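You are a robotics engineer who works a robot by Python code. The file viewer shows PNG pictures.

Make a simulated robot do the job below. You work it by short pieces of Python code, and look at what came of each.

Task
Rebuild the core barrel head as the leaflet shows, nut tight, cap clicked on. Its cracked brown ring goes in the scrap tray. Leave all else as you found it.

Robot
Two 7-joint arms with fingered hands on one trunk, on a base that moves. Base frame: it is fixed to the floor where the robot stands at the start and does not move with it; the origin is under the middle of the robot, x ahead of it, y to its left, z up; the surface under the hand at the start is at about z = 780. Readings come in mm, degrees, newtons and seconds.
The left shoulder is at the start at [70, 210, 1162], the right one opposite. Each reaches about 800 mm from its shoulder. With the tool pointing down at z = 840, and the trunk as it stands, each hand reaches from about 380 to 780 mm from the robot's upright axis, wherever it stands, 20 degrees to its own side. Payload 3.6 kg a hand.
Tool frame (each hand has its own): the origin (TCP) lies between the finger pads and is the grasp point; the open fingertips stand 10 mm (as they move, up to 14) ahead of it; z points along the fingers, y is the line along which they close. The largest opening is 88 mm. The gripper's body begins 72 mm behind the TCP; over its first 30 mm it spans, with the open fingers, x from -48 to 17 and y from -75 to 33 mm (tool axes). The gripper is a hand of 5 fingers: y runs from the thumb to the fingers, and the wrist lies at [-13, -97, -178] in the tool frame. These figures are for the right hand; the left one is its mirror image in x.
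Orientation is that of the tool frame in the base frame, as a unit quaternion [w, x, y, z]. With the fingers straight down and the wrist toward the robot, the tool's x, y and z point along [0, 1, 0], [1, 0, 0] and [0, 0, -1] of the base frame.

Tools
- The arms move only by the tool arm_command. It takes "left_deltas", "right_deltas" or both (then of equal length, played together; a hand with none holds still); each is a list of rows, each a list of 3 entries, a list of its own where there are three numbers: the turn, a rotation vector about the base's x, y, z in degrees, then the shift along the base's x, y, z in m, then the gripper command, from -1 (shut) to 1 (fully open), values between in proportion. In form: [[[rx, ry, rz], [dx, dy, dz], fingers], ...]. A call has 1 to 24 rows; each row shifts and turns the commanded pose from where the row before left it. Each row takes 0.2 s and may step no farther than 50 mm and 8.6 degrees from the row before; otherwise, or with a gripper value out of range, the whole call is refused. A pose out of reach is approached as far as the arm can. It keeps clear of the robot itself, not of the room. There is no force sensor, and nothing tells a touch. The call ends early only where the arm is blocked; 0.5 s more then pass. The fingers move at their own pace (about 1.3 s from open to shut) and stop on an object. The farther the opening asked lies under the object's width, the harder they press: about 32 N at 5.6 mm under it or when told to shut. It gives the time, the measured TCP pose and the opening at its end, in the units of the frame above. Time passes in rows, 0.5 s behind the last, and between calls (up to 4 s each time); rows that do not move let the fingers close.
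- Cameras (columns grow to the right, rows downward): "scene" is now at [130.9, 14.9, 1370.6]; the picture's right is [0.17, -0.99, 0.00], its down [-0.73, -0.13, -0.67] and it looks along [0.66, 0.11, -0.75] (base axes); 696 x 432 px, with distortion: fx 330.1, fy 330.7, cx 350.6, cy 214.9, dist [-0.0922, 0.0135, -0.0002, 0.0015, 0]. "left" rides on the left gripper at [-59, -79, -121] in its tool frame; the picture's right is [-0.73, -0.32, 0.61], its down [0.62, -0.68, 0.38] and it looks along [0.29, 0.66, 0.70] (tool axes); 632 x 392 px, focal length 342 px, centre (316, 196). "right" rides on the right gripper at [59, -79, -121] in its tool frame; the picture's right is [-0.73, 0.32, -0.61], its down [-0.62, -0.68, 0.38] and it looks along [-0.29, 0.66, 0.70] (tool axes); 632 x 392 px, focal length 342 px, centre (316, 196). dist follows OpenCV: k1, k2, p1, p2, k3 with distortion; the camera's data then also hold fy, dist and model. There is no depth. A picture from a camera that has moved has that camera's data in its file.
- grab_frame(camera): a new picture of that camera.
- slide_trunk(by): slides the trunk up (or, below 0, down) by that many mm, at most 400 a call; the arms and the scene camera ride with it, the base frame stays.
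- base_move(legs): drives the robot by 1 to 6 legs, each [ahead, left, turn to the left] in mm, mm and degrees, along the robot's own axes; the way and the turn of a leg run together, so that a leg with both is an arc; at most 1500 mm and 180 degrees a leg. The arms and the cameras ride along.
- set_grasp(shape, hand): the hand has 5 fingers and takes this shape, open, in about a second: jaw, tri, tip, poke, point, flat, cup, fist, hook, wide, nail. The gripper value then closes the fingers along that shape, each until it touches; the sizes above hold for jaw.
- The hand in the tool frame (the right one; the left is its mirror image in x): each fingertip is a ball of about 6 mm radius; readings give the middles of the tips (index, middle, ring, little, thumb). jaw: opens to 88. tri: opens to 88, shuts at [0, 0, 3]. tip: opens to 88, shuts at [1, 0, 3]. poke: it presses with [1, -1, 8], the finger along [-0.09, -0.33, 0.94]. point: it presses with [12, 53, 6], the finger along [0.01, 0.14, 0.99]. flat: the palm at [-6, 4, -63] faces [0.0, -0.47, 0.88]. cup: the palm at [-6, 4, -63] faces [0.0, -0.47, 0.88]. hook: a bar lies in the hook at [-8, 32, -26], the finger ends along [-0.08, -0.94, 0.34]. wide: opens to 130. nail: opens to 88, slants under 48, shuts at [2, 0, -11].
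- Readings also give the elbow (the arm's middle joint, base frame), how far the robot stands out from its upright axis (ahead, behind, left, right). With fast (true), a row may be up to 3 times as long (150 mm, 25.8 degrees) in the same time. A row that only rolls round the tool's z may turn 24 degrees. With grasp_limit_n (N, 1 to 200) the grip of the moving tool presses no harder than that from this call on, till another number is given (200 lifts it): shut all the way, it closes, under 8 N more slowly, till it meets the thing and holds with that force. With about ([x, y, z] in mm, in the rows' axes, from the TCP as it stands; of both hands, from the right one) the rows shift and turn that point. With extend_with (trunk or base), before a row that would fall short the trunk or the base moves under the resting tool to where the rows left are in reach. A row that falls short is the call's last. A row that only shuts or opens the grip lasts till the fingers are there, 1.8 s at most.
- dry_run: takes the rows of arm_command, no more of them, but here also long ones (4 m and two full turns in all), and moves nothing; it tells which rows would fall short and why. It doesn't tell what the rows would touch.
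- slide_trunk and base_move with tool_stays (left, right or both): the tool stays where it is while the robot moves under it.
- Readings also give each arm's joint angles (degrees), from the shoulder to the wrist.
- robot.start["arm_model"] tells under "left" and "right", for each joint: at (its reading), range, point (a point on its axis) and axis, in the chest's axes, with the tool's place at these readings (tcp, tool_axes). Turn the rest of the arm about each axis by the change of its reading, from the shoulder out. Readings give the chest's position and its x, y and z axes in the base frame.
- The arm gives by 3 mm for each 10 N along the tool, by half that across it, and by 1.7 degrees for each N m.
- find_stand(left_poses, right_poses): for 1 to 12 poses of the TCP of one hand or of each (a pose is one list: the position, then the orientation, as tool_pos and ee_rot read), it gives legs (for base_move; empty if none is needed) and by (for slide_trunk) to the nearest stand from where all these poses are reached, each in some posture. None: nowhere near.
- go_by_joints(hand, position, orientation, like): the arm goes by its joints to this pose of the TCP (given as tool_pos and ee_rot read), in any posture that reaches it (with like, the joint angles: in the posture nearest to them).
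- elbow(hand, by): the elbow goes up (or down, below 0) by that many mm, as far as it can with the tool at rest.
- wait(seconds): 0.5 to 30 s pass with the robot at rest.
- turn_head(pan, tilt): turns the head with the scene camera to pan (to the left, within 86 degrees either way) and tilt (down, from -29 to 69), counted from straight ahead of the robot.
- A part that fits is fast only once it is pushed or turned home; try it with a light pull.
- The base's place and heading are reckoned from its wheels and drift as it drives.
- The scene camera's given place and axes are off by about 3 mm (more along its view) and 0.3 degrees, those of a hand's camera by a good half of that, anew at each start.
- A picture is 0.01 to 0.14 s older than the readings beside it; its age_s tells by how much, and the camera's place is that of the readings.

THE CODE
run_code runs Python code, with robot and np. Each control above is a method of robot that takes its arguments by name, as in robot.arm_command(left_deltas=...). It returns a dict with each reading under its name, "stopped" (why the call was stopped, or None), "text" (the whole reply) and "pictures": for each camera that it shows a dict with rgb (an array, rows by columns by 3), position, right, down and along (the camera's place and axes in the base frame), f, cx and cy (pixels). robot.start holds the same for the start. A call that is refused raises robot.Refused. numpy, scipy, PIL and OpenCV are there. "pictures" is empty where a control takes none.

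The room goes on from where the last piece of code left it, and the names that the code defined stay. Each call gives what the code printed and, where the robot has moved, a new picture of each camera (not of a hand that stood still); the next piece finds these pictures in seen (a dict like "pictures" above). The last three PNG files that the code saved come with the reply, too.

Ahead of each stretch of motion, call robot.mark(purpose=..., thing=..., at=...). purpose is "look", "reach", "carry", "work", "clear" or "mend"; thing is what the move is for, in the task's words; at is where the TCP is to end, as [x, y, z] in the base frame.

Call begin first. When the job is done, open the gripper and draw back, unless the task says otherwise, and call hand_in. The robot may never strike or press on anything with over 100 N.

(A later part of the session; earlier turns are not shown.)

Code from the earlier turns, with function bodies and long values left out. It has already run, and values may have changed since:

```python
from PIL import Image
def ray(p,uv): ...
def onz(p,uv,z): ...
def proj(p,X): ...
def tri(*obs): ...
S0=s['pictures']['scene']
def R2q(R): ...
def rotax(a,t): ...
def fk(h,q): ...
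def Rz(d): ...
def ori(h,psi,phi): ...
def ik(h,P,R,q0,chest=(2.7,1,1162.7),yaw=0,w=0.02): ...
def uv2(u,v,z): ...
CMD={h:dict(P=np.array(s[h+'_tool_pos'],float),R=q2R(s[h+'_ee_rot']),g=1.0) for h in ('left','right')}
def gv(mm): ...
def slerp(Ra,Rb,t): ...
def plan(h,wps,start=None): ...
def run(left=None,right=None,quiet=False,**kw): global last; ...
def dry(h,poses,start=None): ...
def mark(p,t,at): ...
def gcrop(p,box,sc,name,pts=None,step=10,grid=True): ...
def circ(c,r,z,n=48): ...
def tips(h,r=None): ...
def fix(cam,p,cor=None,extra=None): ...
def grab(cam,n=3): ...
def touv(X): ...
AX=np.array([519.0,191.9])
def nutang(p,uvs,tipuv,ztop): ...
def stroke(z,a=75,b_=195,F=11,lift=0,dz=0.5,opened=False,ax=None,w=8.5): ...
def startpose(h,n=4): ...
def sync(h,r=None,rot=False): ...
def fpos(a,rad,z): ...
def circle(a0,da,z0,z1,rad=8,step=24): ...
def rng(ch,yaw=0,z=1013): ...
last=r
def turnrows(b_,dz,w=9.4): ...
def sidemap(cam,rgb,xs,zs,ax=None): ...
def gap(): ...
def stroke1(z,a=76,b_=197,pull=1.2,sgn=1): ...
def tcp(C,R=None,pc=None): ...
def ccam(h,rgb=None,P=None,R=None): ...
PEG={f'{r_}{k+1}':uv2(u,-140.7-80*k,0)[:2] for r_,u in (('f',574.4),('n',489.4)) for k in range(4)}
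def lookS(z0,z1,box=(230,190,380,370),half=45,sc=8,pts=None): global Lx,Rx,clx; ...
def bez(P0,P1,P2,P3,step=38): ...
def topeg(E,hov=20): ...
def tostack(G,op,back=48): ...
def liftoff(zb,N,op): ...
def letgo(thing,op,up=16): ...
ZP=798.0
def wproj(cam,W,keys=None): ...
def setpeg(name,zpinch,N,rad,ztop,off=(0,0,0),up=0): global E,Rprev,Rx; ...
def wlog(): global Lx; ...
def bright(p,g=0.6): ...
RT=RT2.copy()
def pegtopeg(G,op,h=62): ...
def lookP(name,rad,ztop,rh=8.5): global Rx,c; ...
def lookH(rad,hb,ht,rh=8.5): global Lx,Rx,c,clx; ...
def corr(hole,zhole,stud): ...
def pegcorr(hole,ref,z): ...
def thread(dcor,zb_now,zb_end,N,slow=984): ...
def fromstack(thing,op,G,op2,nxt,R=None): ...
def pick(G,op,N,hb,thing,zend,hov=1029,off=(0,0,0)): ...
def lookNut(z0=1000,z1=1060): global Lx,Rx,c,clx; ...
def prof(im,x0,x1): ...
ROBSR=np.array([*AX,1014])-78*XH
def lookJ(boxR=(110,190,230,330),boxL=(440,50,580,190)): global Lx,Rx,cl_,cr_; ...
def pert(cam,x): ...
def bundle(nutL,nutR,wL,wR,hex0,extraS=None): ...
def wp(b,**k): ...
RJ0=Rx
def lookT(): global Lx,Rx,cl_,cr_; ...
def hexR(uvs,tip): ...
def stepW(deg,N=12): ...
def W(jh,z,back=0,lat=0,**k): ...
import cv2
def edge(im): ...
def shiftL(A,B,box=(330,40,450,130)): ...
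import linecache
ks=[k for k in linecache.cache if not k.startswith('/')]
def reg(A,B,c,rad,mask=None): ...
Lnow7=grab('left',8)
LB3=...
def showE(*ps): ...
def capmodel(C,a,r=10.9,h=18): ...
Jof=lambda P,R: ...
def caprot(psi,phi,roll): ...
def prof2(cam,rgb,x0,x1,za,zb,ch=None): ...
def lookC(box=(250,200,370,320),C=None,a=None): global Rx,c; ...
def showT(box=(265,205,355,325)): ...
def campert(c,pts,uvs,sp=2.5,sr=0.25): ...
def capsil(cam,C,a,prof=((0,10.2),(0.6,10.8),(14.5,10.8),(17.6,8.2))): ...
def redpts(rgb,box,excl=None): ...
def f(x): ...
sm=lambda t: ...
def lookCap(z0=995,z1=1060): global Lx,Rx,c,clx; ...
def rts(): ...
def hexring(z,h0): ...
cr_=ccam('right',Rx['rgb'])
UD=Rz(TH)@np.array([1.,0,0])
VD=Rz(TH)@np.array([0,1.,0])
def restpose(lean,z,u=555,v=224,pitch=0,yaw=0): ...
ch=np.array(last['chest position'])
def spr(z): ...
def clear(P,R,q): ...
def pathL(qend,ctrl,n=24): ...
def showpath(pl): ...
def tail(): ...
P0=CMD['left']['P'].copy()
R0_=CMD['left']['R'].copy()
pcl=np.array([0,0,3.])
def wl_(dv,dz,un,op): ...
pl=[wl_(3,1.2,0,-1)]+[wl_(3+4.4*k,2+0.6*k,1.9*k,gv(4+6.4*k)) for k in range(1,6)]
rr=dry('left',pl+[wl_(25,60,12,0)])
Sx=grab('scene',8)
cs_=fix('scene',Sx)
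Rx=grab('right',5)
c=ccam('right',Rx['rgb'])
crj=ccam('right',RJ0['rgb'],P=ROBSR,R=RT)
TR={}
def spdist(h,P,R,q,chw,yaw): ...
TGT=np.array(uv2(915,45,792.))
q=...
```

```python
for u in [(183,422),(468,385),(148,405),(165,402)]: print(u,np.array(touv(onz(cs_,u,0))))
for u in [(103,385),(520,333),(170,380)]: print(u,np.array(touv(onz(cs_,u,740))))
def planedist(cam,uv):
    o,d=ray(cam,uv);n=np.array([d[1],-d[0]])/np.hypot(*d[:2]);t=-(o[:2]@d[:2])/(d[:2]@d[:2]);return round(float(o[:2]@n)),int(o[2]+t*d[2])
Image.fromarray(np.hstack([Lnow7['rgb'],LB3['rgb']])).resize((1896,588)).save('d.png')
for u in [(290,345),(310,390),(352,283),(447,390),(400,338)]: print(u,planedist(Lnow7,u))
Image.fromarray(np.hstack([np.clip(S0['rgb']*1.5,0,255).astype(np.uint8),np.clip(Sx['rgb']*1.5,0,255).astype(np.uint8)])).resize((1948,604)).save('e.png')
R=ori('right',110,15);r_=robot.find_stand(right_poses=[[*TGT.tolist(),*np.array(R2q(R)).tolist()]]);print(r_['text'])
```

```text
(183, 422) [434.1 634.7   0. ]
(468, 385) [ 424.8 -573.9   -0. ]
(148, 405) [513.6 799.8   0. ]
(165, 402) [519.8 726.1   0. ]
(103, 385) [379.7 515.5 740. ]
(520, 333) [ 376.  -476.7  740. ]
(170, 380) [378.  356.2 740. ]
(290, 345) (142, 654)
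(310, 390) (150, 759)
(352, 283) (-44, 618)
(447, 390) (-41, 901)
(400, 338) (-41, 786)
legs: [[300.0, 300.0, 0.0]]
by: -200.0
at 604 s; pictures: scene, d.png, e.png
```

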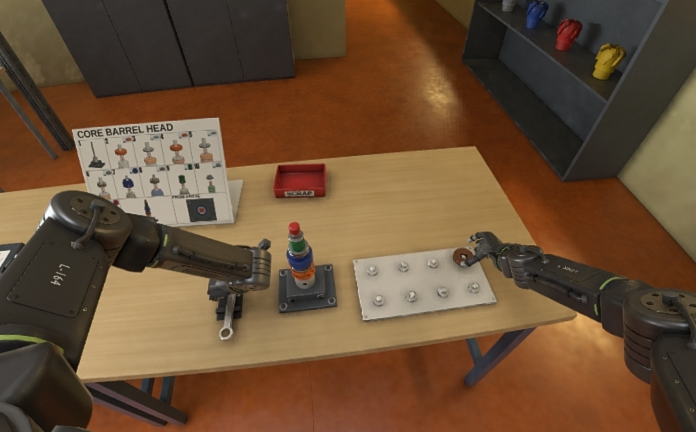

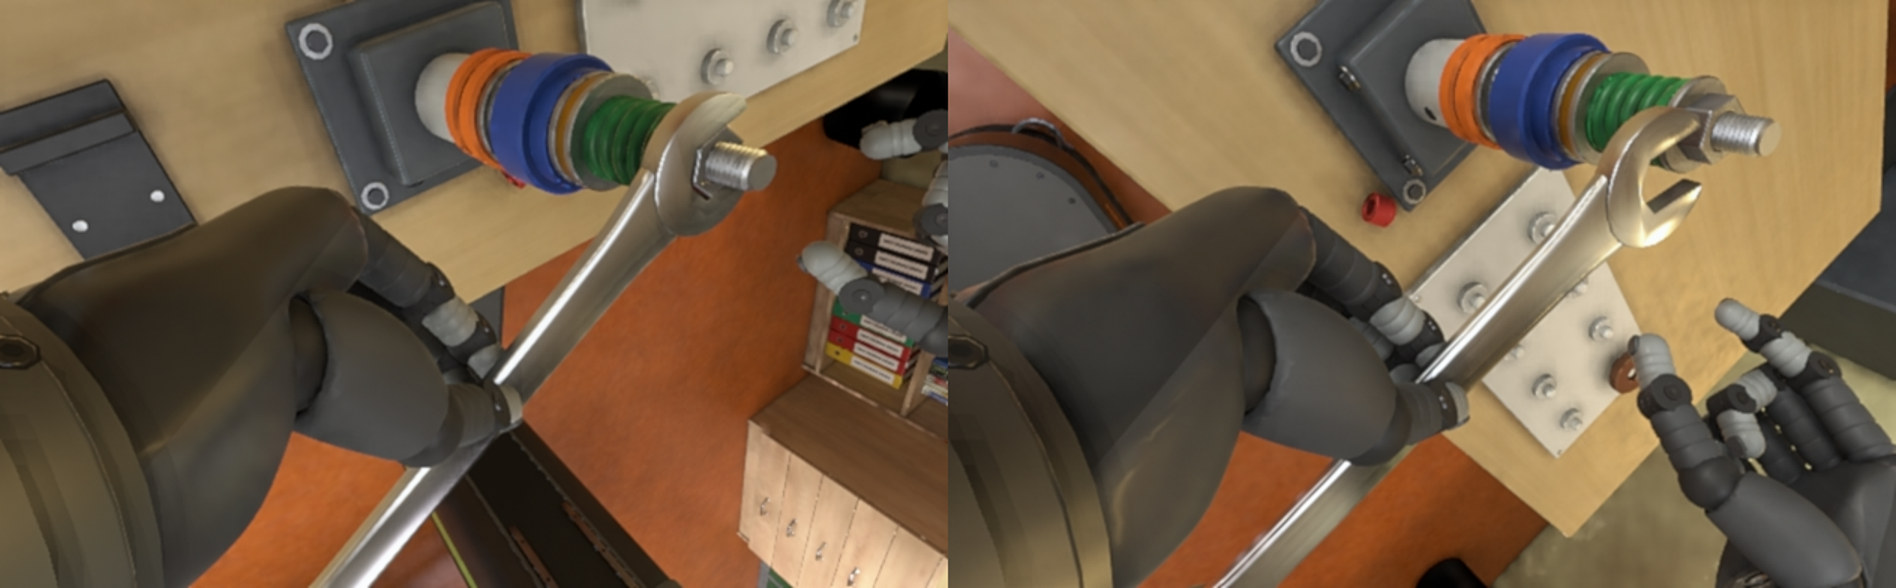

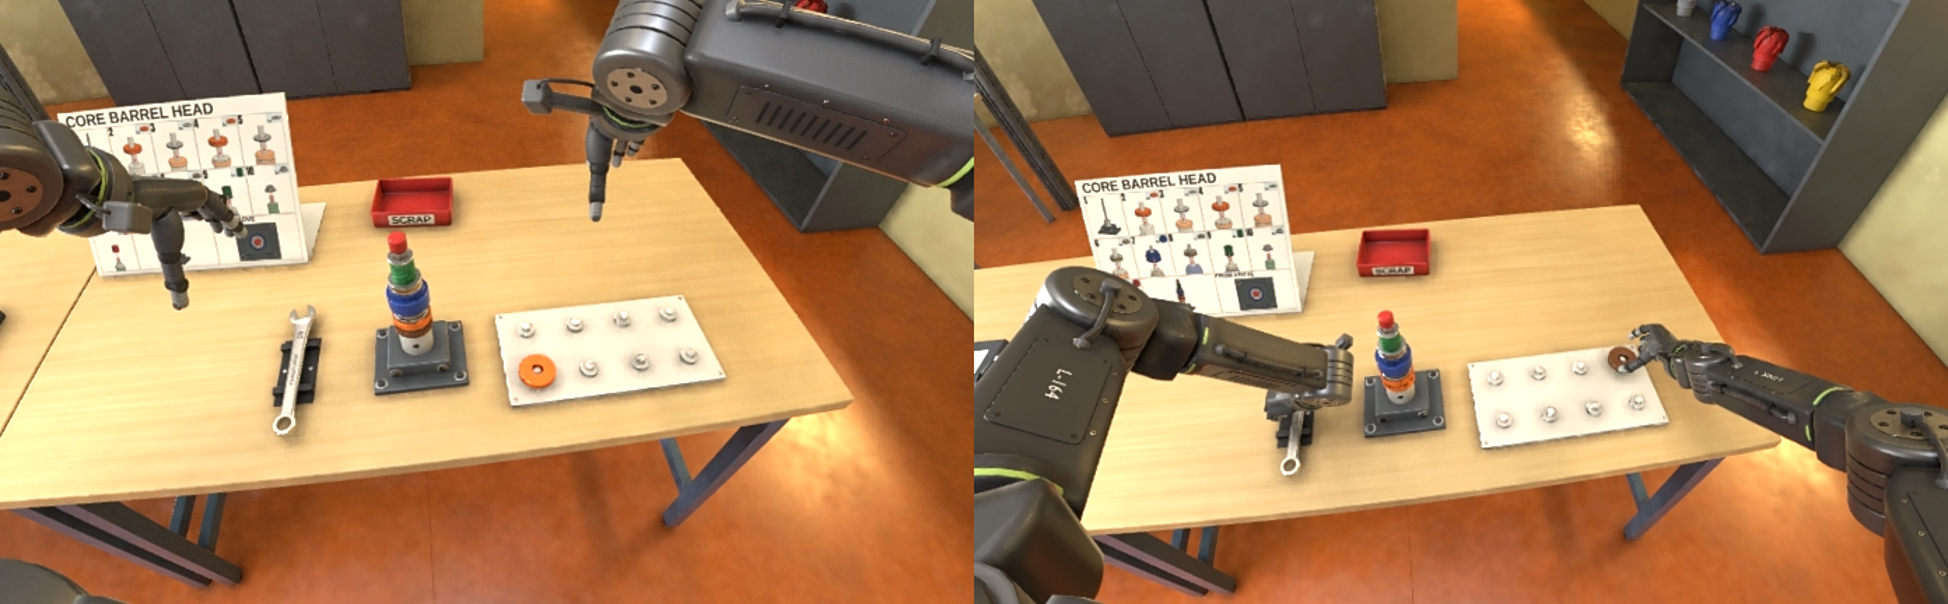

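```python
TGT=np.array(uv2(925,40,793.))
qn=np.array(last['right_joint angles']);chz=1302
RPK=ori('right',98,10);GR=tcp((*PEG['f4'],ZP+7),RPK);q,e,m=ik('right',GR,RPK,qn,np.array([4,0,chz]));print('pick',q,round(e,1),round(m));qpk=q
for (bu,bv,yaw) in ((220,30,42),(215,60,45),(200,60,52),(230,80,38),(250,60,35)):
    for STAY in (np.array([680,-90,880.]),np.array([672,-130,880.])):
        q=qpk.copy();RS=ori('right',108,10);ms=[];b=np.array(uv2(bu,bv,0))
        for t in np.linspace(0,1,6):
            chw=b*t+Rz(yaw*t)@[3,1,chz];q,e,m=ik('right',STAY,RS,q,chw,yaw*t);ms.append(round(m if e<1.5 else -e))
        qs=q.copy();out=[]
        for psi in (115,128):
            q=qs.copy();RTR=ori('right',psi,10)
            for t in np.linspace(0,1,5): q,e,m=ik('right',STAY+(TGT-STAY)*t,slerp(RS,RTR,t),q,chw,yaw)
            out.append((psi,round(m if e<1.5 else -e),q.round(0).tolist(),spdist('right',TGT,RTR,q,chw,yaw)[0]))
        print(bu,bv,yaw,STAY[1],ms,qs.round(0),out)
```

```text
pick [  64.6   14.  -126.4   25.7  -29.8   14.4  157.2] 0.0 15
220 30 42 -90.0 [5, 33, 52, 40, 31, 19] [  39.  102. -112.  119.  -44.  -31.  153.] [(115, 37, [43.0, 25.0, -55.0, 39.0, 38.0, -29.0, 42.0], 182), (128, 29, [45.0, 23.0, -51.0, 31.0, 63.0, -26.0, 2.0], 183)]
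220 30 42 -130.0 [8, 43, 53, 41, 32, 12] [  53.  108. -128.  115.  -57.  -26.  160.] [(115, 37, [44.0, 25.0, -56.0, 39.0, 38.0, -29.0, 42.0], 183), (128, 29, [45.0, 23.0, -51.0, 31.0, 63.0, -26.0, 2.0], 183)]
215 60 45 -90.0 [5, 33, 53, 42, 34, 14] [  61.  110. -132.  114.  -54.  -22.  158.] [(115, 43, [38.0, 32.0, -50.0, 45.0, 39.0, -29.0, 40.0], 178), (128, 36, [39.0, 31.0, -44.0, 38.0, 63.0, -28.0, 1.0], 178)]
215 60 45 -130.0 [8, 40, 54, 43, 28, 4] [  86.  128. -143.  109.  -29.   -4.  118.] [(115, 43, [38.0, 32.0, -49.0, 45.0, 39.0, -29.0, 39.0], 178), (128, 36, [39.0, 30.0, -43.0, 38.0, 62.0, -28.0, 1.0], 177)]
200 60 52 -90.0 [5, 34, 54, 42, 27, 4] [  87.  131. -143.  111.  -18.   -7.  109.] [(115, 46, [35.0, 41.0, -50.0, 48.0, 43.0, -27.0, 43.0], 183), (128, 39, [34.0, 39.0, -42.0, 41.0, 68.0, -27.0, 2.0], 178)]
200 60 52 -130.0 [8, 39, 54, 43, 11, 4] [  86.  135. -143.  106.   55.    1.   33.] [(115, -3, [71.0, 37.0, -147.0, 47.0, 164.0, 5.0, -4.0], 212), (128, 39, [48.0, 44.0, -82.0, 41.0, 94.0, -15.0, 7.0], 200)]
230 80 38 -90.0 [5, 35, 53, 43, 35, 20] [  59.  106. -127.  113.  -50.  -19.  152.] [(115, 41, [42.0, 27.0, -54.0, 43.0, 41.0, -29.0, 36.0], 172), (128, 33, [43.0, 25.0, -49.0, 35.0, 65.0, -28.0, -3.0], 170)]
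230 80 38 -130.0 [8, 40, 56, 44, 36, 5] [  86.  120. -142.  109.  -19.   -3.  108.] [(115, 41, [42.0, 27.0, -54.0, 43.0, 41.0, -29.0, 36.0], 172), (128, 33, [43.0, 25.0, -50.0, 35.0, 65.0, -28.0, -3.0], 171)]
250 60 35 -90.0 [5, 42, 51, 41, 31, 23] [  39.  101. -109.  118.  -46.  -26.  149.] [(115, 44, [43.0, 23.0, -59.0, 46.0, 35.0, -31.0, 44.0], 188), (128, 37, [44.0, 23.0, -57.0, 39.0, 59.0, -27.0, 9.0], 192)]
250 60 35 -130.0 [8, 34, 54, 41, 33, 13] [  55.  107. -126.  114.  -60.  -20.  159.] [(115, 44, [43.0, 23.0, -59.0, 46.0, 35.0, -31.0, 44.0], 188), (128, 37, [44.0, 23.0, -57.0, 39.0, 59.0, -27.0, 9.0], 192)]
at 604 s; pictures: none, as the robot has not moved
```

```python
dcor=onz(c,(294.3,281.8),ZP+14)[:2]-PEG['f4'];print(dcor)
RPK=ori('right',88,16);GR=tcp((*(PEG['f4']+dcor),ZP+7),RPK)
P0=CMD['left']['P'].copy();R0_=CMD['left']['R'].copy();A=P0+[0,0,28];PK=np.array([345,385,990.]);RK=ori('left',-35,10)
B=bez(A,A+[-8,10,70],PK+[45,5,-35],PK,step=26);n=len(B)
pl=plan('left',[dict(P=A,v=14)]+[dict(P=p,v=50,R=slerp(R0_,RK,(i+1)/n),g=gv(60)) for i,p in enumerate(B)])
q=np.array(last['left_joint angles'])
for P,R,g in pl: q,e,m=ik('left',P,R,q,ch);print(min(clear(P,R,q)[0]),round(m),end='; ')
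pr=plan('right',[dict(P=GR+[0,0,16],R=RPK,w=5,g=gv(64)),dict(P=GR+[0,0,6],v=10),dict(P=GR,v=6)])
r1=dry('left',pl);r2=dry('right',pr+[(GR+[0,0,20],RPK,-1),(np.array([640,-257,885.]),ori('right',90,16),-1)])
if 'every row' in r1['text'] and 'every row' in r2['text']:
    mark('clear','wrench, on its rest',A);run(left=pl[:2],quiet=True)
    mark('reach','cracked brown ring',GR)
    r=run(left=pl[2:],right=pr);print(sync('left'),sync('right'),r['right_fingertips'],r['stands out'])
    Rx=grab('right',5);c=ccam('right',Rx['rgb'])
    gcrop(Rx,(220,170,390,385),5,'e.png',[proj(c,circ(PEG['f4']+dcor,8.5,ZP+14,24)),proj(c,circ(PEG['f4']+dcor,25,ZP+14)),proj(c,tips('right')[[0,4]])])
```

```text
[-0.2  1.7]
24 4; 29 3; 36 3; 42 2; 57 2; 79 0; 106 0; 135 0; 163 1; 188 4; 209 4; every row is in reach
left fingertips at the last pose, as now bent (base frame): [[364.0, 401.0, 987.0], [352.0, 409.0, 985.0], [341.0, 417.0, 985.0], [330.0, 427.0, 994.0], [331.0, 364.0, 989.0]]
every row is in reach
right fingertips at the last pose, as now bent (base frame): [[679.0, -256.0, 883.0], [636.0, -274.0, 922.0], [634.0, -290.0, 925.0], [633.0, -301.0, 927.0], [601.0, -256.0, 883.0]]
t=607.6 left pos [345.2 384.6 992.5] err [ 0.2 -0.4  2.5] rot err [-0.   0.1 -0.3] open 59.3 q [  92.2   95.8 -128.1  140.4   20.9  -74.2  121.8]
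t=607.6 right pos [ 661.4 -193.8  807.5] err [ 0.1 -0.7 -0.3] rot err [ 0.  -0.5 -0. ] open 62.8 q [  68.2   14.9 -138.7   33.1   -2.7    6.   152.1]
[ 0.1 -0.5  0.1] [-0.1  0.   0.2] [[0.5, 38.7, 3.2], [-7.0, -4.5, -40.3], [-20.5, -6.3, -46.5], [-30.6, -7.2, -51.9], [-0.1, -39.3, 1.9]] [710.0, 267.0, 587.0, 339.0]
at 608 s; pictures: scene, right, left, e.png
```

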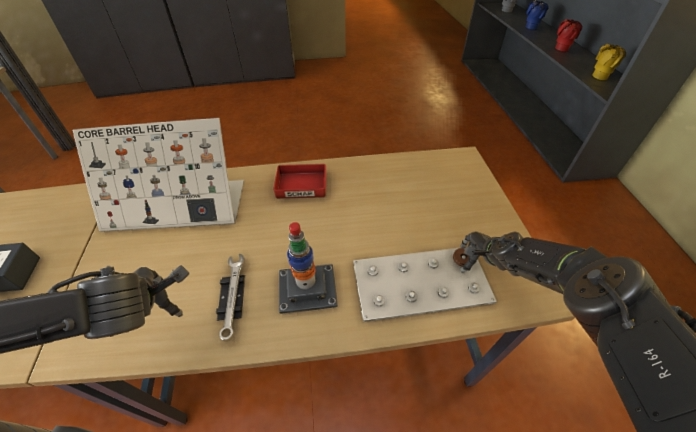

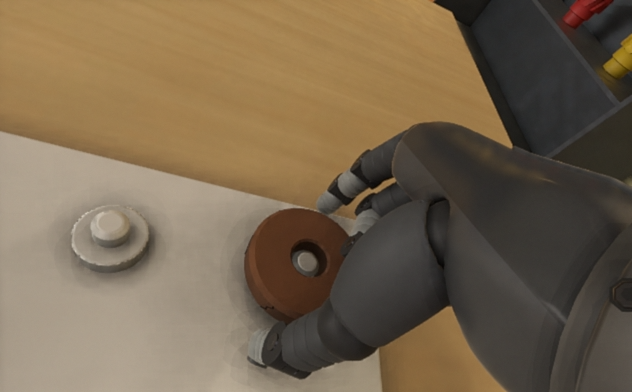

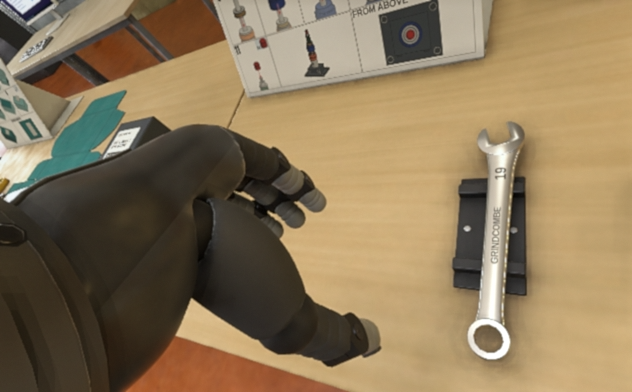

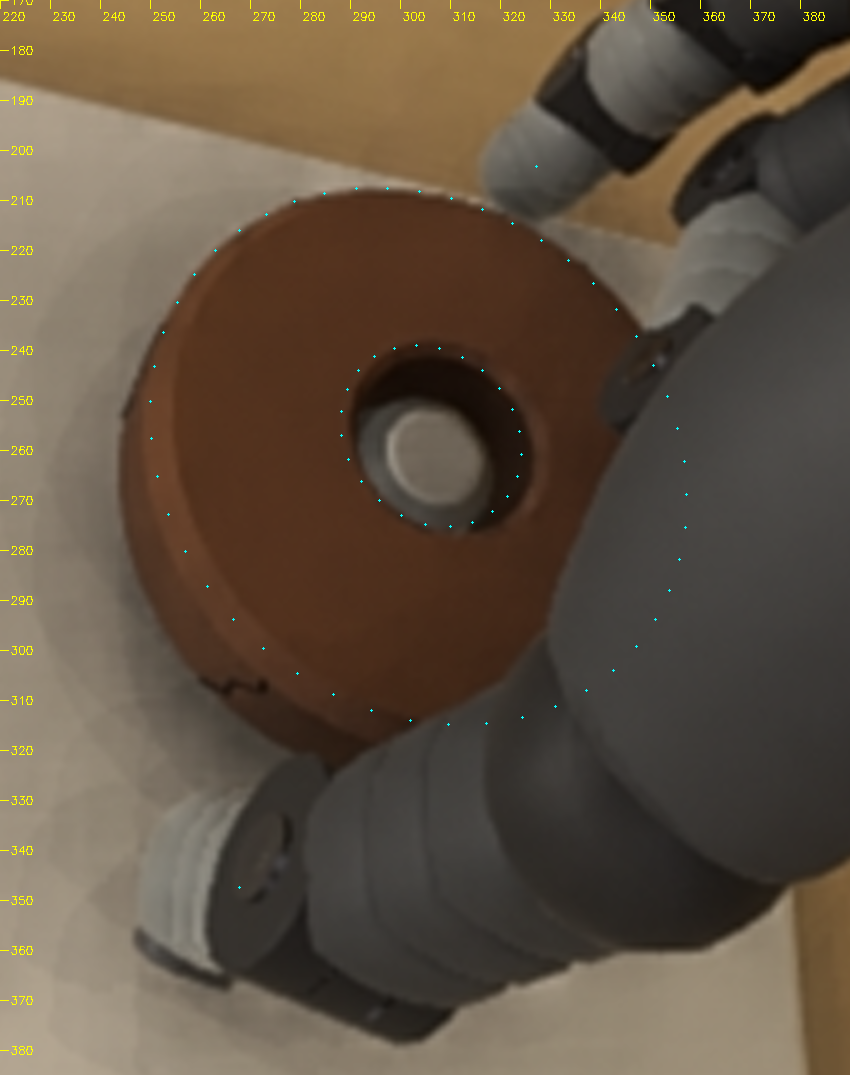

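```python
import inspect
ps=grab('scene',2); pr=grab('right',2)
Image.fromarray(cv2.resize(ps['rgb'],None,fx=2,fy=2,interpolation=cv2.INTER_CUBIC)).save('s.png')
Image.fromarray(cv2.resize(pr['rgb'],None,fx=2,fy=2,interpolation=cv2.INTER_CUBIC)).save('r.png')
print(GR)
```

```text
[ 661.3 -193.1  807.8]
at 608 s; pictures: s.png, r.png
```

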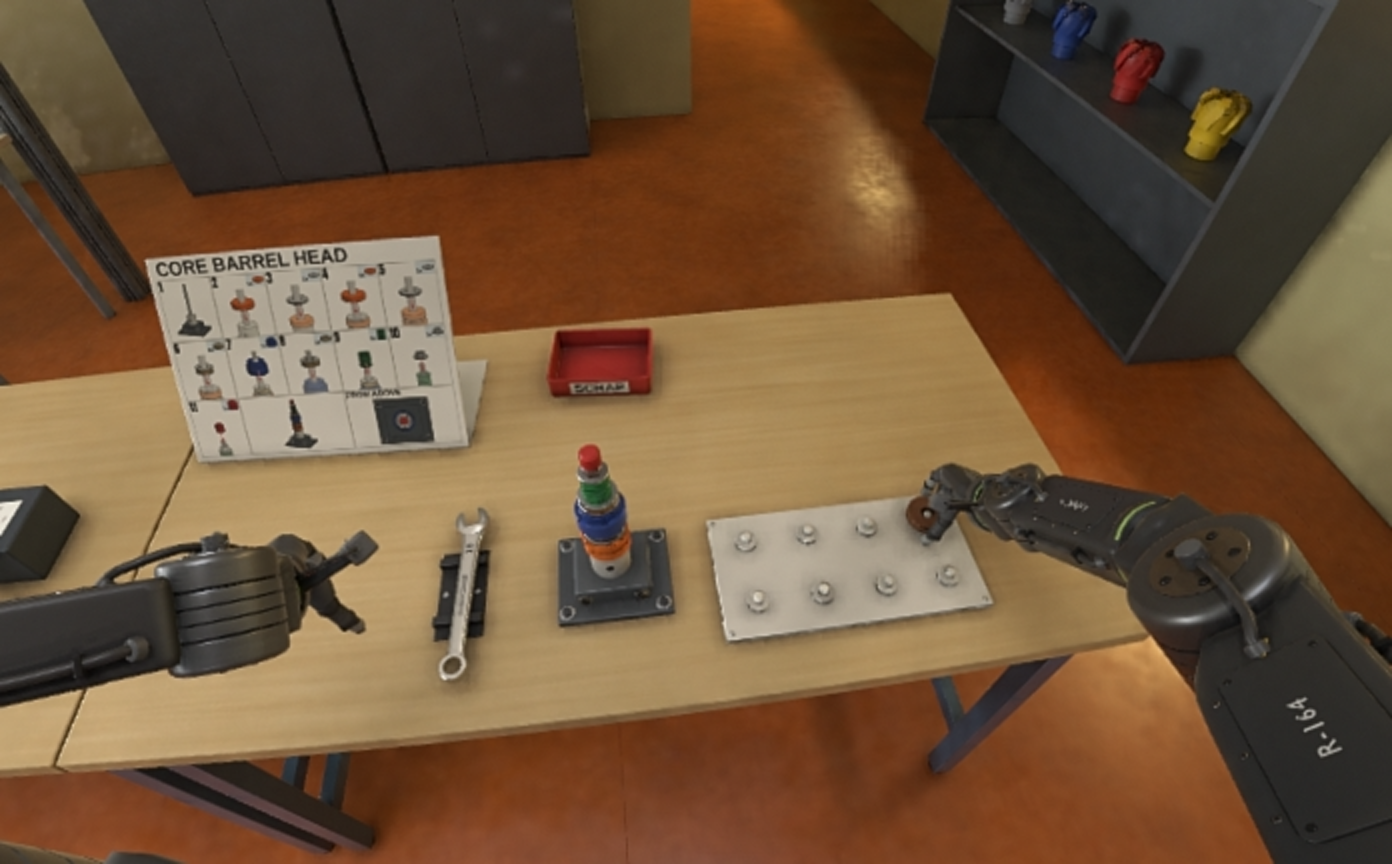

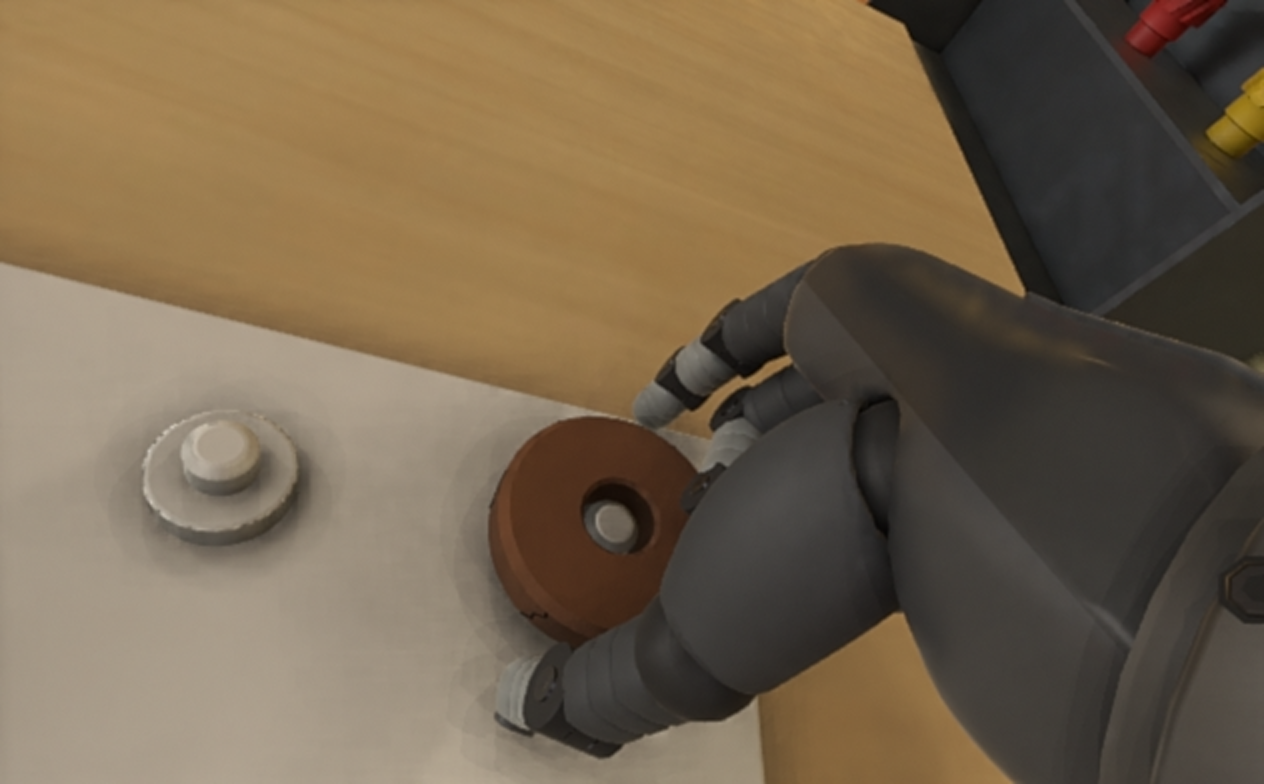

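```python
mark('carry','cracked brown ring',[640,-257,885])
r=run(right=plan('right',[dict(g=-1)]),grasp_limit_n=10)
print(r['right_opening'],r['right_fingertips'])
if 44<r['right_opening']<53:
    r=run(right=plan('right',[dict(d=(0,0,5)),dict(d=(0,0,15),v=8)]))
    print(r['right_opening'],r['right_fingertips'])
```

```text
t=609.3 right pos [ 661.2 -194.   807.7] err [-0.  -1.  -0.2] rot err [ 0.  -0.5 -0. ] open 46.5 q [  68.1   14.9 -138.7   33.1   -2.7    6.   152.1]
46.5 [[0.3, 29.8, 2.0], [-7.2, -3.6, -45.9], [-20.9, -6.3, -52.1], [-29.7, -5.9, -55.8], [-0.2, -31.6, 2.2]]
t=610.4 right pos [ 661.8 -192.9  828.9] err [0.6 0.1 1. ] rot err [-0.1 -0.5 -0. ] open 46.5 q [  73.9   16.8 -142.9   41.8   -1.7    2.7  154.3]
46.5 [[0.3, 29.8, 2.0], [-6.7, -2.1, -48.9], [-20.8, -5.1, -54.9], [-30.5, -4.8, -59.0], [-0.2, -31.6, 2.2]]
at 610 s; pictures: scene, right
```

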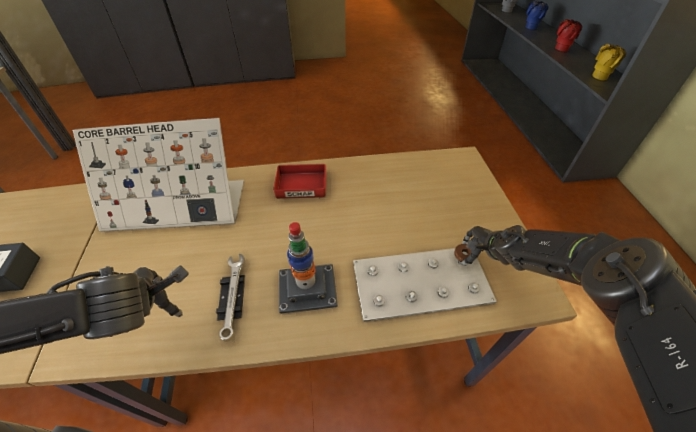

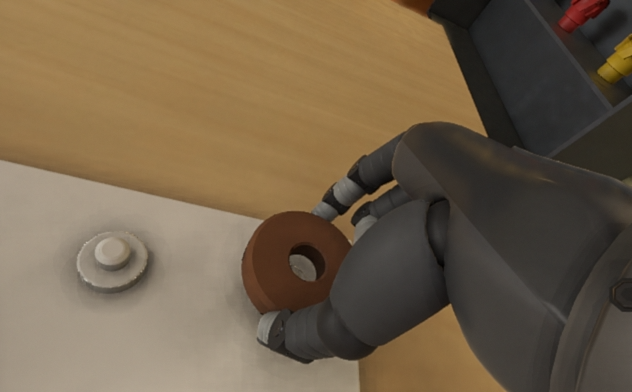

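```python
mark('carry','cracked brown ring',uv2(925,40,793))
r=run(right=plan('right',[dict(P=(655,-208,860),v=25),dict(P=(640,-257,885),R=ori('right',90,16),v=30)]))
print(r['right_opening'])
if r['right_opening']>44 and not r['stopped']:
    last=robot.base_move(legs=[[236,44,38]])
    print(last['text'])
```

```text
t=611.7 right pos [ 639.5 -257.4  884.4] err [-0.5 -0.4 -0.6] rot err [ 0.  -0.3  0.2] open 47.5 q [  85.9   31.6 -143.1   61.4   -4.2    2.3  148.3]
47.5
time_s: 614.6
left_tool_pos: [246.2, 626.6, 991.3]
left_ee_rot: [0.087, -0.015, 0.996, 0.001]
left_opening: 59.3
left_shape: jaw
left_fingertips: [[-5.1, 34.9, 3.6], [10.6, 36.5, 3.7], [22.3, 35.8, 0.8], [36.4, 36.3, -11.1], [-0.6, -36.6, 1.9]]
left_joint angles: [92.2, 96.1, -128.1, 140.4, 20.9, -74.1, 121.6]
left_elbow: [-59.4, 562.1, 1285.7]
right_tool_pos: [869.9, 292.1, 886.2]
right_ee_rot: [-0.124, 0.441, 0.887, 0.064]
right_opening: 47.0
right_shape: tip
right_fingertips: [[1.4, 28.7, 3.3], [-6.7, -2.1, -48.9], [-20.9, -3.4, -55.5], [-31.6, -3.6, -60.2], [1.4, -31.9, 3.4]]
right_joint angles: [85.9, 31.6, -143.2, 61.5, -4.2, 2.2, 148.4]
right_elbow: [689.8, 33.3, 1263.3]
trunk travel left (down, up): [-840.0, 100.0]
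robot x, y, heading: [207.4, 115.4, 37.0]
stands out: [685.0, 267.0, 587.0, 431.0]
chest position: [205.6, 115.0, 1304.6]
chest axes: [[0.7986, 0.6019, -0.0019], [-0.6019, 0.7986, -0.0003], [0.0013, 0.0014, 1.0]]
head pan, tilt: [9.7, 48.0]
at 615 s; pictures: scene, right, left
```

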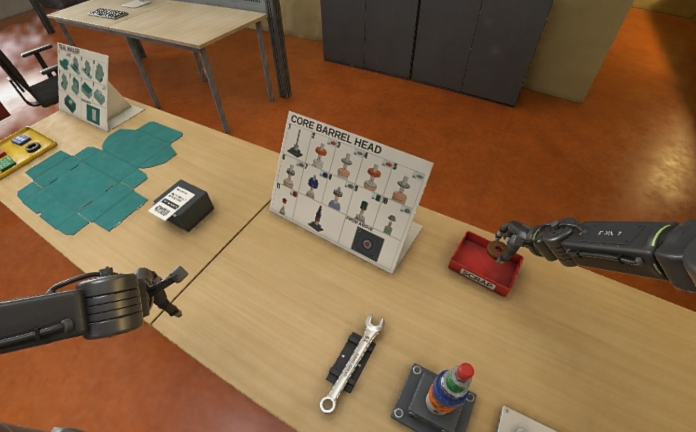

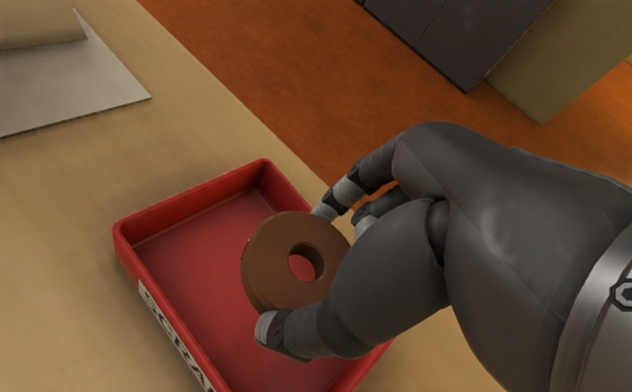

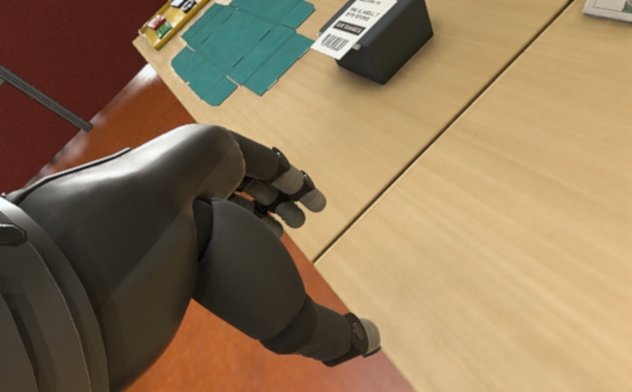

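```python
for h in ('left','right'):
    print(sync(h,rot=True), CMD[h]['P'])
ps=grab('scene',3); pr=grab('right',3)
print(ps['position'],ps['along'])
fs=fix('scene',ps); fr=fix('right',pr)
gcrop(ps,(435,210,545,310),9,'s.png')
gcrop(pr,(100,140,410,392),3.5,'r.png',step=20)
print(CMD['right'])
```

```text
[-97.  242.2   0.5] [248.1 626.8 990.7]
[229.  549.5   0. ] [869.  292.5 885. ]
[ 300.2  202.1 1513.5] [ 0.5  0.5 -0.7]
{'P': array([869. , 292.5, 885. ]), 'R': array([[-0.6,  0.8, -0.2],
       [ 0.8,  0.6,  0.2],
       [ 0.3,  0. , -1. ]]), 'g': -1}
at 615 s; pictures: scene, s.png, r.png
```

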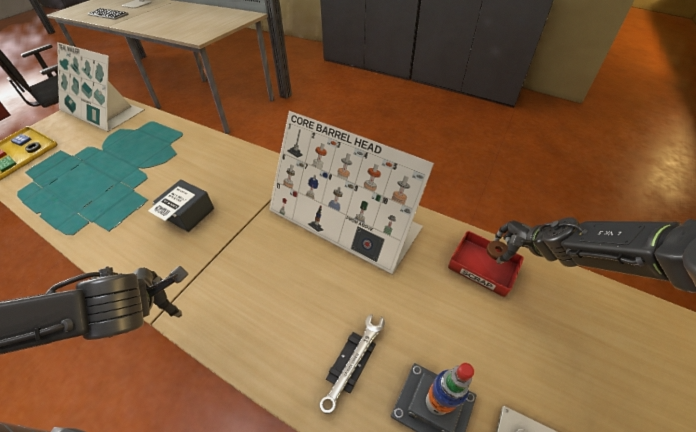

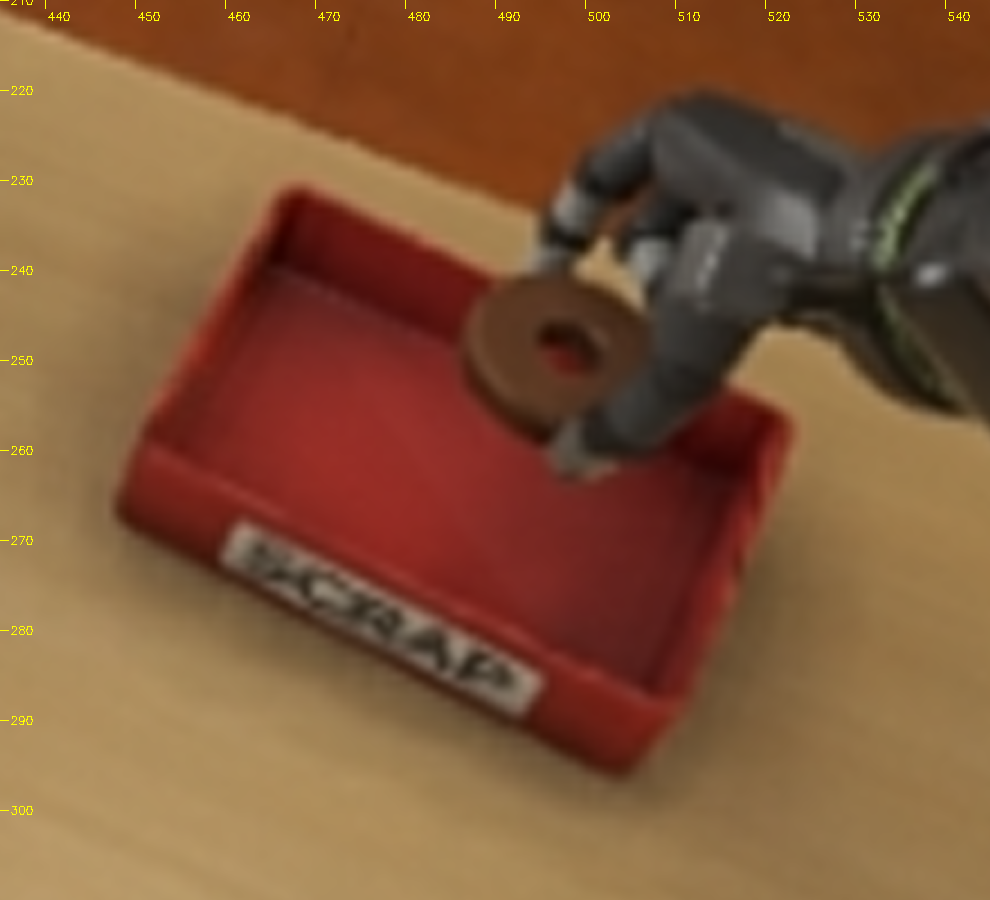

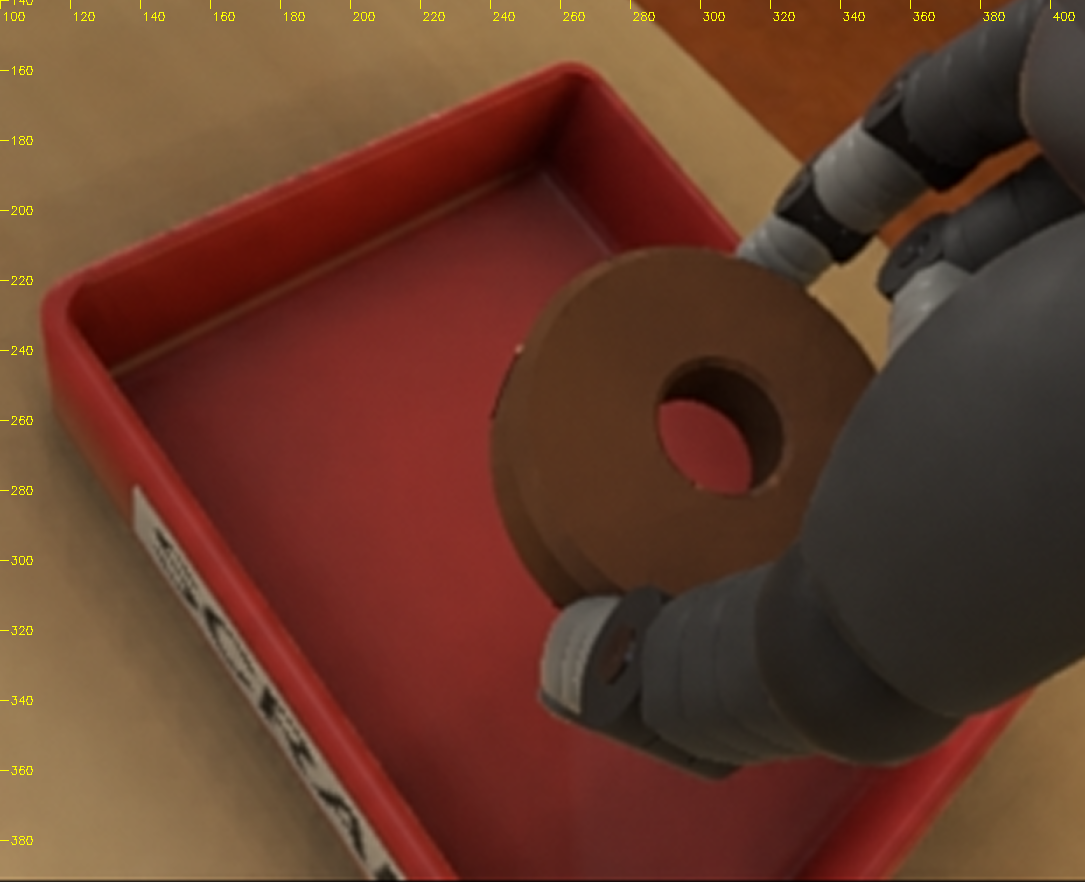

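```python
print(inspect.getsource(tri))
S=lambda x,y:(435+x/9,210+y/9); Rr=lambda x,y:(100+x/3.5,140+y/3.5)
cs=dict(bl=S(290,185),fl=S(143,440),fr=S(680,708),br=S(795,418))
cr=dict(bl=Rr(578,60),fl=Rr(45,295))
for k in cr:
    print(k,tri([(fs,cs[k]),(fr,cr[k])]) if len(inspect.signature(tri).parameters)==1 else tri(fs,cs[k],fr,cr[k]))
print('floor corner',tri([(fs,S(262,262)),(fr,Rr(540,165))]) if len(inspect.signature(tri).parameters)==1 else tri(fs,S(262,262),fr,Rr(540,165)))
for z in (812,816,821):
    print(z,{k:onz(fs,cs[k],z).round(0) for k in cs},{k:onz(fr,cr[k],z).round(0) for k in cr})
print(uv2(925,40,793),uv2(881,113,821),uv2(865,-43,821))
print('bottom outer corners',onz(fs,S(115,520),780),onz(fs,S(628,778),780))
```

```text
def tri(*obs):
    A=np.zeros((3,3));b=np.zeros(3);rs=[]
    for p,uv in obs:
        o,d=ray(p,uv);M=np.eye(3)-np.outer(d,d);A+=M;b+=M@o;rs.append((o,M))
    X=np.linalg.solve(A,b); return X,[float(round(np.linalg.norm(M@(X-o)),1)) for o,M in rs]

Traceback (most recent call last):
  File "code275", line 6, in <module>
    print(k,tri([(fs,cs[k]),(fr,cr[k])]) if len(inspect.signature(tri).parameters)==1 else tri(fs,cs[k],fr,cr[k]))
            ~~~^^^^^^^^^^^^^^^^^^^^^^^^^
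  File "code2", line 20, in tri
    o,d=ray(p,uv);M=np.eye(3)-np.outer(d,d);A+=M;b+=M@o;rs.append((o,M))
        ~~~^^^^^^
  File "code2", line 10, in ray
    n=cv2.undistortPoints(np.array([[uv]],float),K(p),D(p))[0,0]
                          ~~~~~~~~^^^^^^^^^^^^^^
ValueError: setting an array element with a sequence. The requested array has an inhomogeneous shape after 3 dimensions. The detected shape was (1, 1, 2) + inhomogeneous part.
at 615 s; pictures: none, as the robot has not moved
```

```python
for k in cr: print(k,tri((fs,cs[k]),(fr,cr[k])))
print('floor corner',tri((fs,S(262,262)),(fr,Rr(540,165))))
for z in (812,816,821):
    print(z,{k:onz(fs,cs[k],z).round(0) for k in cs},{k:onz(fr,cr[k],z).round(0) for k in cr})
print(uv2(925,40,793),uv2(881,113,821),uv2(865,-43,821))
print('bottom outer corners',onz(fs,S(115,520),780),onz(fs,S(628,778),780))
print('ring top centre',tri((fs,S(570,345)),(fr,Rr(722,425))))
print(tips('right'))
```

```text
bl (array([920.6, 392.3, 821.9]), [1.1, 1.1])
fl (array([810.6, 369.8, 820.8]), [0.6, 0.6])
floor corner (array([923. , 391.9, 781. ]), [0.7, 0.7])
812 {'bl': array([928., 394., 812.]), 'fl': array([817., 371., 812.]), 'fr': array([850., 217., 812.]), 'br': array([962., 240., 812.])} {'bl': array([928., 400., 812.]), 'fl': array([812., 375., 812.])}
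816 {'bl': array([924., 393., 816.]), 'fl': array([814., 370., 816.]), 'fr': array([847., 216., 816.]), 'br': array([958., 240., 816.])} {'bl': array([926., 397., 816.]), 'fl': array([811., 373., 816.])}
821 {'bl': array([920., 392., 821.]), 'fl': array([810., 369., 821.]), 'fr': array([843., 216., 821.]), 'br': array([953., 240., 821.])} {'bl': array([922., 394., 821.]), 'fl': array([811., 370., 821.])}
[871.8 311.7 793. ] [808.2 368.5 821. ] [839.  214.7 821. ]
bottom outer corners [810.5 368.2 780. ] [844.4 216.5 780. ]
ring top centre (array([868.8, 291.1, 887.9]), [0.4, 0.4])
[[891.4 311.2 883.5]
 [880.1 274.8 931.3]
 [888.4 261.7 933.8]
 [895.2 252.3 935.3]
 [843.1 274.7 883.2]]
at 615 s; pictures: none, as the robot has not moved
```

```python
T=np.array([882.5,310,793.8])
p=plan('right',[dict(P=(880,307,858),v=35),dict(P=(882.5,310,830),v=30),dict(P=(882.5,310,803),v=14),dict(P=T,v=5)])
d=dry('right',p)
```

```text
right hand would fall short: row 4, 5 (row 4: the arm is stretched; short by 3.0 mm and 0.0 degrees; the last pose is in reach with the trunk moved by -100.0 mm; with extend_with the robot looks for a place from which the rows are in reach)
right fingertips at the last pose, as now bent (base frame): [[904.0, 329.0, 791.0], [893.0, 293.0, 839.0], [901.0, 280.0, 841.0], [907.0, 271.0, 843.0], [856.0, 292.0, 791.0]]
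at 615 s; pictures: scene
```

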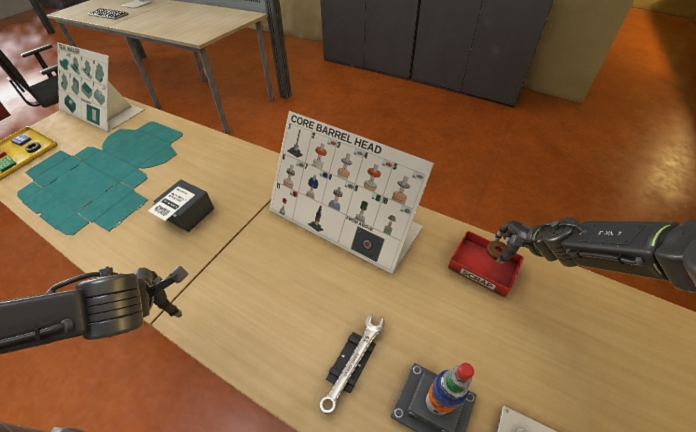

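```python
mark('carry','cracked brown ring',T)
last=robot.slide_trunk(by=-45)
print(last['right_tool_pos'],last['right_opening'],last['chest position'],last['stopped'])
for h in ('left','right'): print(sync(h),CMD[h]['P'])
p=plan('right',[dict(P=(881.5,308,822),v=30),dict(P=(882.5,310,803),v=19),dict(P=T,v=5)])
d=dry('right',p)
if 'fall short:' not in d['text'] and last['right_opening']>44:
    r=run(right=p); print(r['right_fingertips'])
```

```text
[870.7, 292.2, 842.3] 47.0 [205.9, 114.3, 1261.7] None
[  0.   0. -45.] [248.1 626.8 945.7]
[  0.   0. -45.] [869.  292.5 840. ]
every row is in reach
right fingertips at the last pose, as now bent (base frame): [[904.0, 329.0, 791.0], [893.0, 293.0, 839.0], [901.0, 280.0, 841.0], [907.0, 271.0, 843.0], [856.0, 292.0, 791.0]]
t=617.5 right pos [883.7 308.3 795.4] err [ 1.2 -1.7  1.6] rot err [-0.1  0.2  0.1] open 46.7 q [  71.7   23.7 -134.7   37.5   -2.4   11.6  143.6]
[[1.4, 28.7, 3.3], [-6.7, -2.1, -48.9], [-20.9, -3.4, -55.5], [-31.6, -3.6, -60.2], [1.4, -31.9, 3.4]]
at 618 s; pictures: scene, right, left
```

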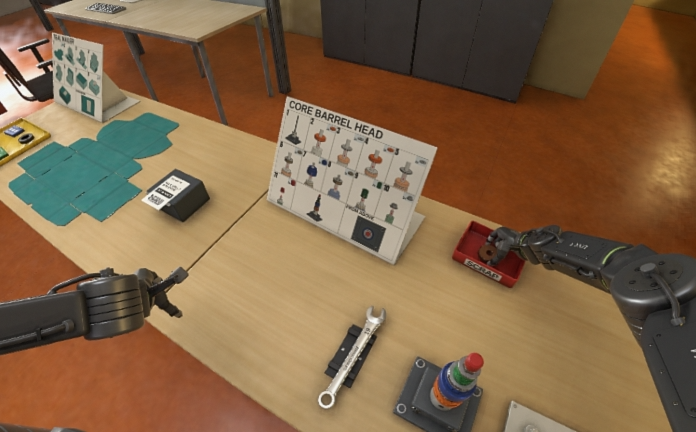

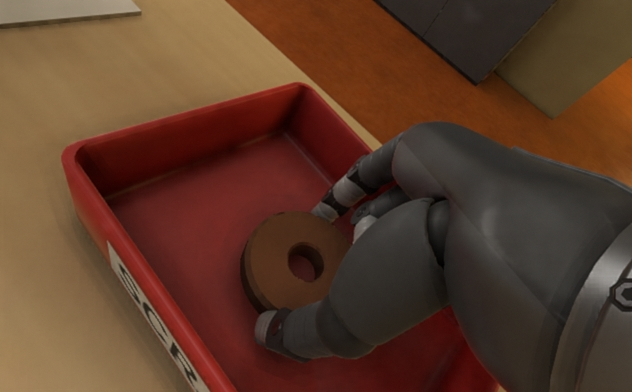

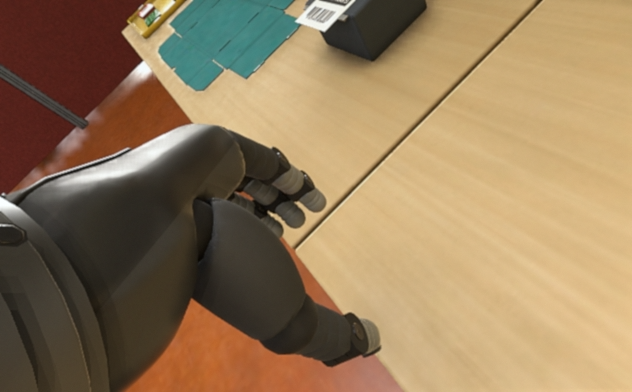

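```python
pr2=grab('right',3); fr2=fix('right',pr2)
gcrop(pr2,(50,70,400,392),3,'r.png',step=20)
print(tri((fr,Rr(540,165)),(fr2,(285,128))), tri((fr,cr['bl']),(fr2,(303,82))))
```

```text
(array([918.2, 387.1, 790.8]), [0.1, 0.1]) (array([925.7, 396.8, 816.3]), [0.3, 0.3])
at 618 s; pictures: r.png
```

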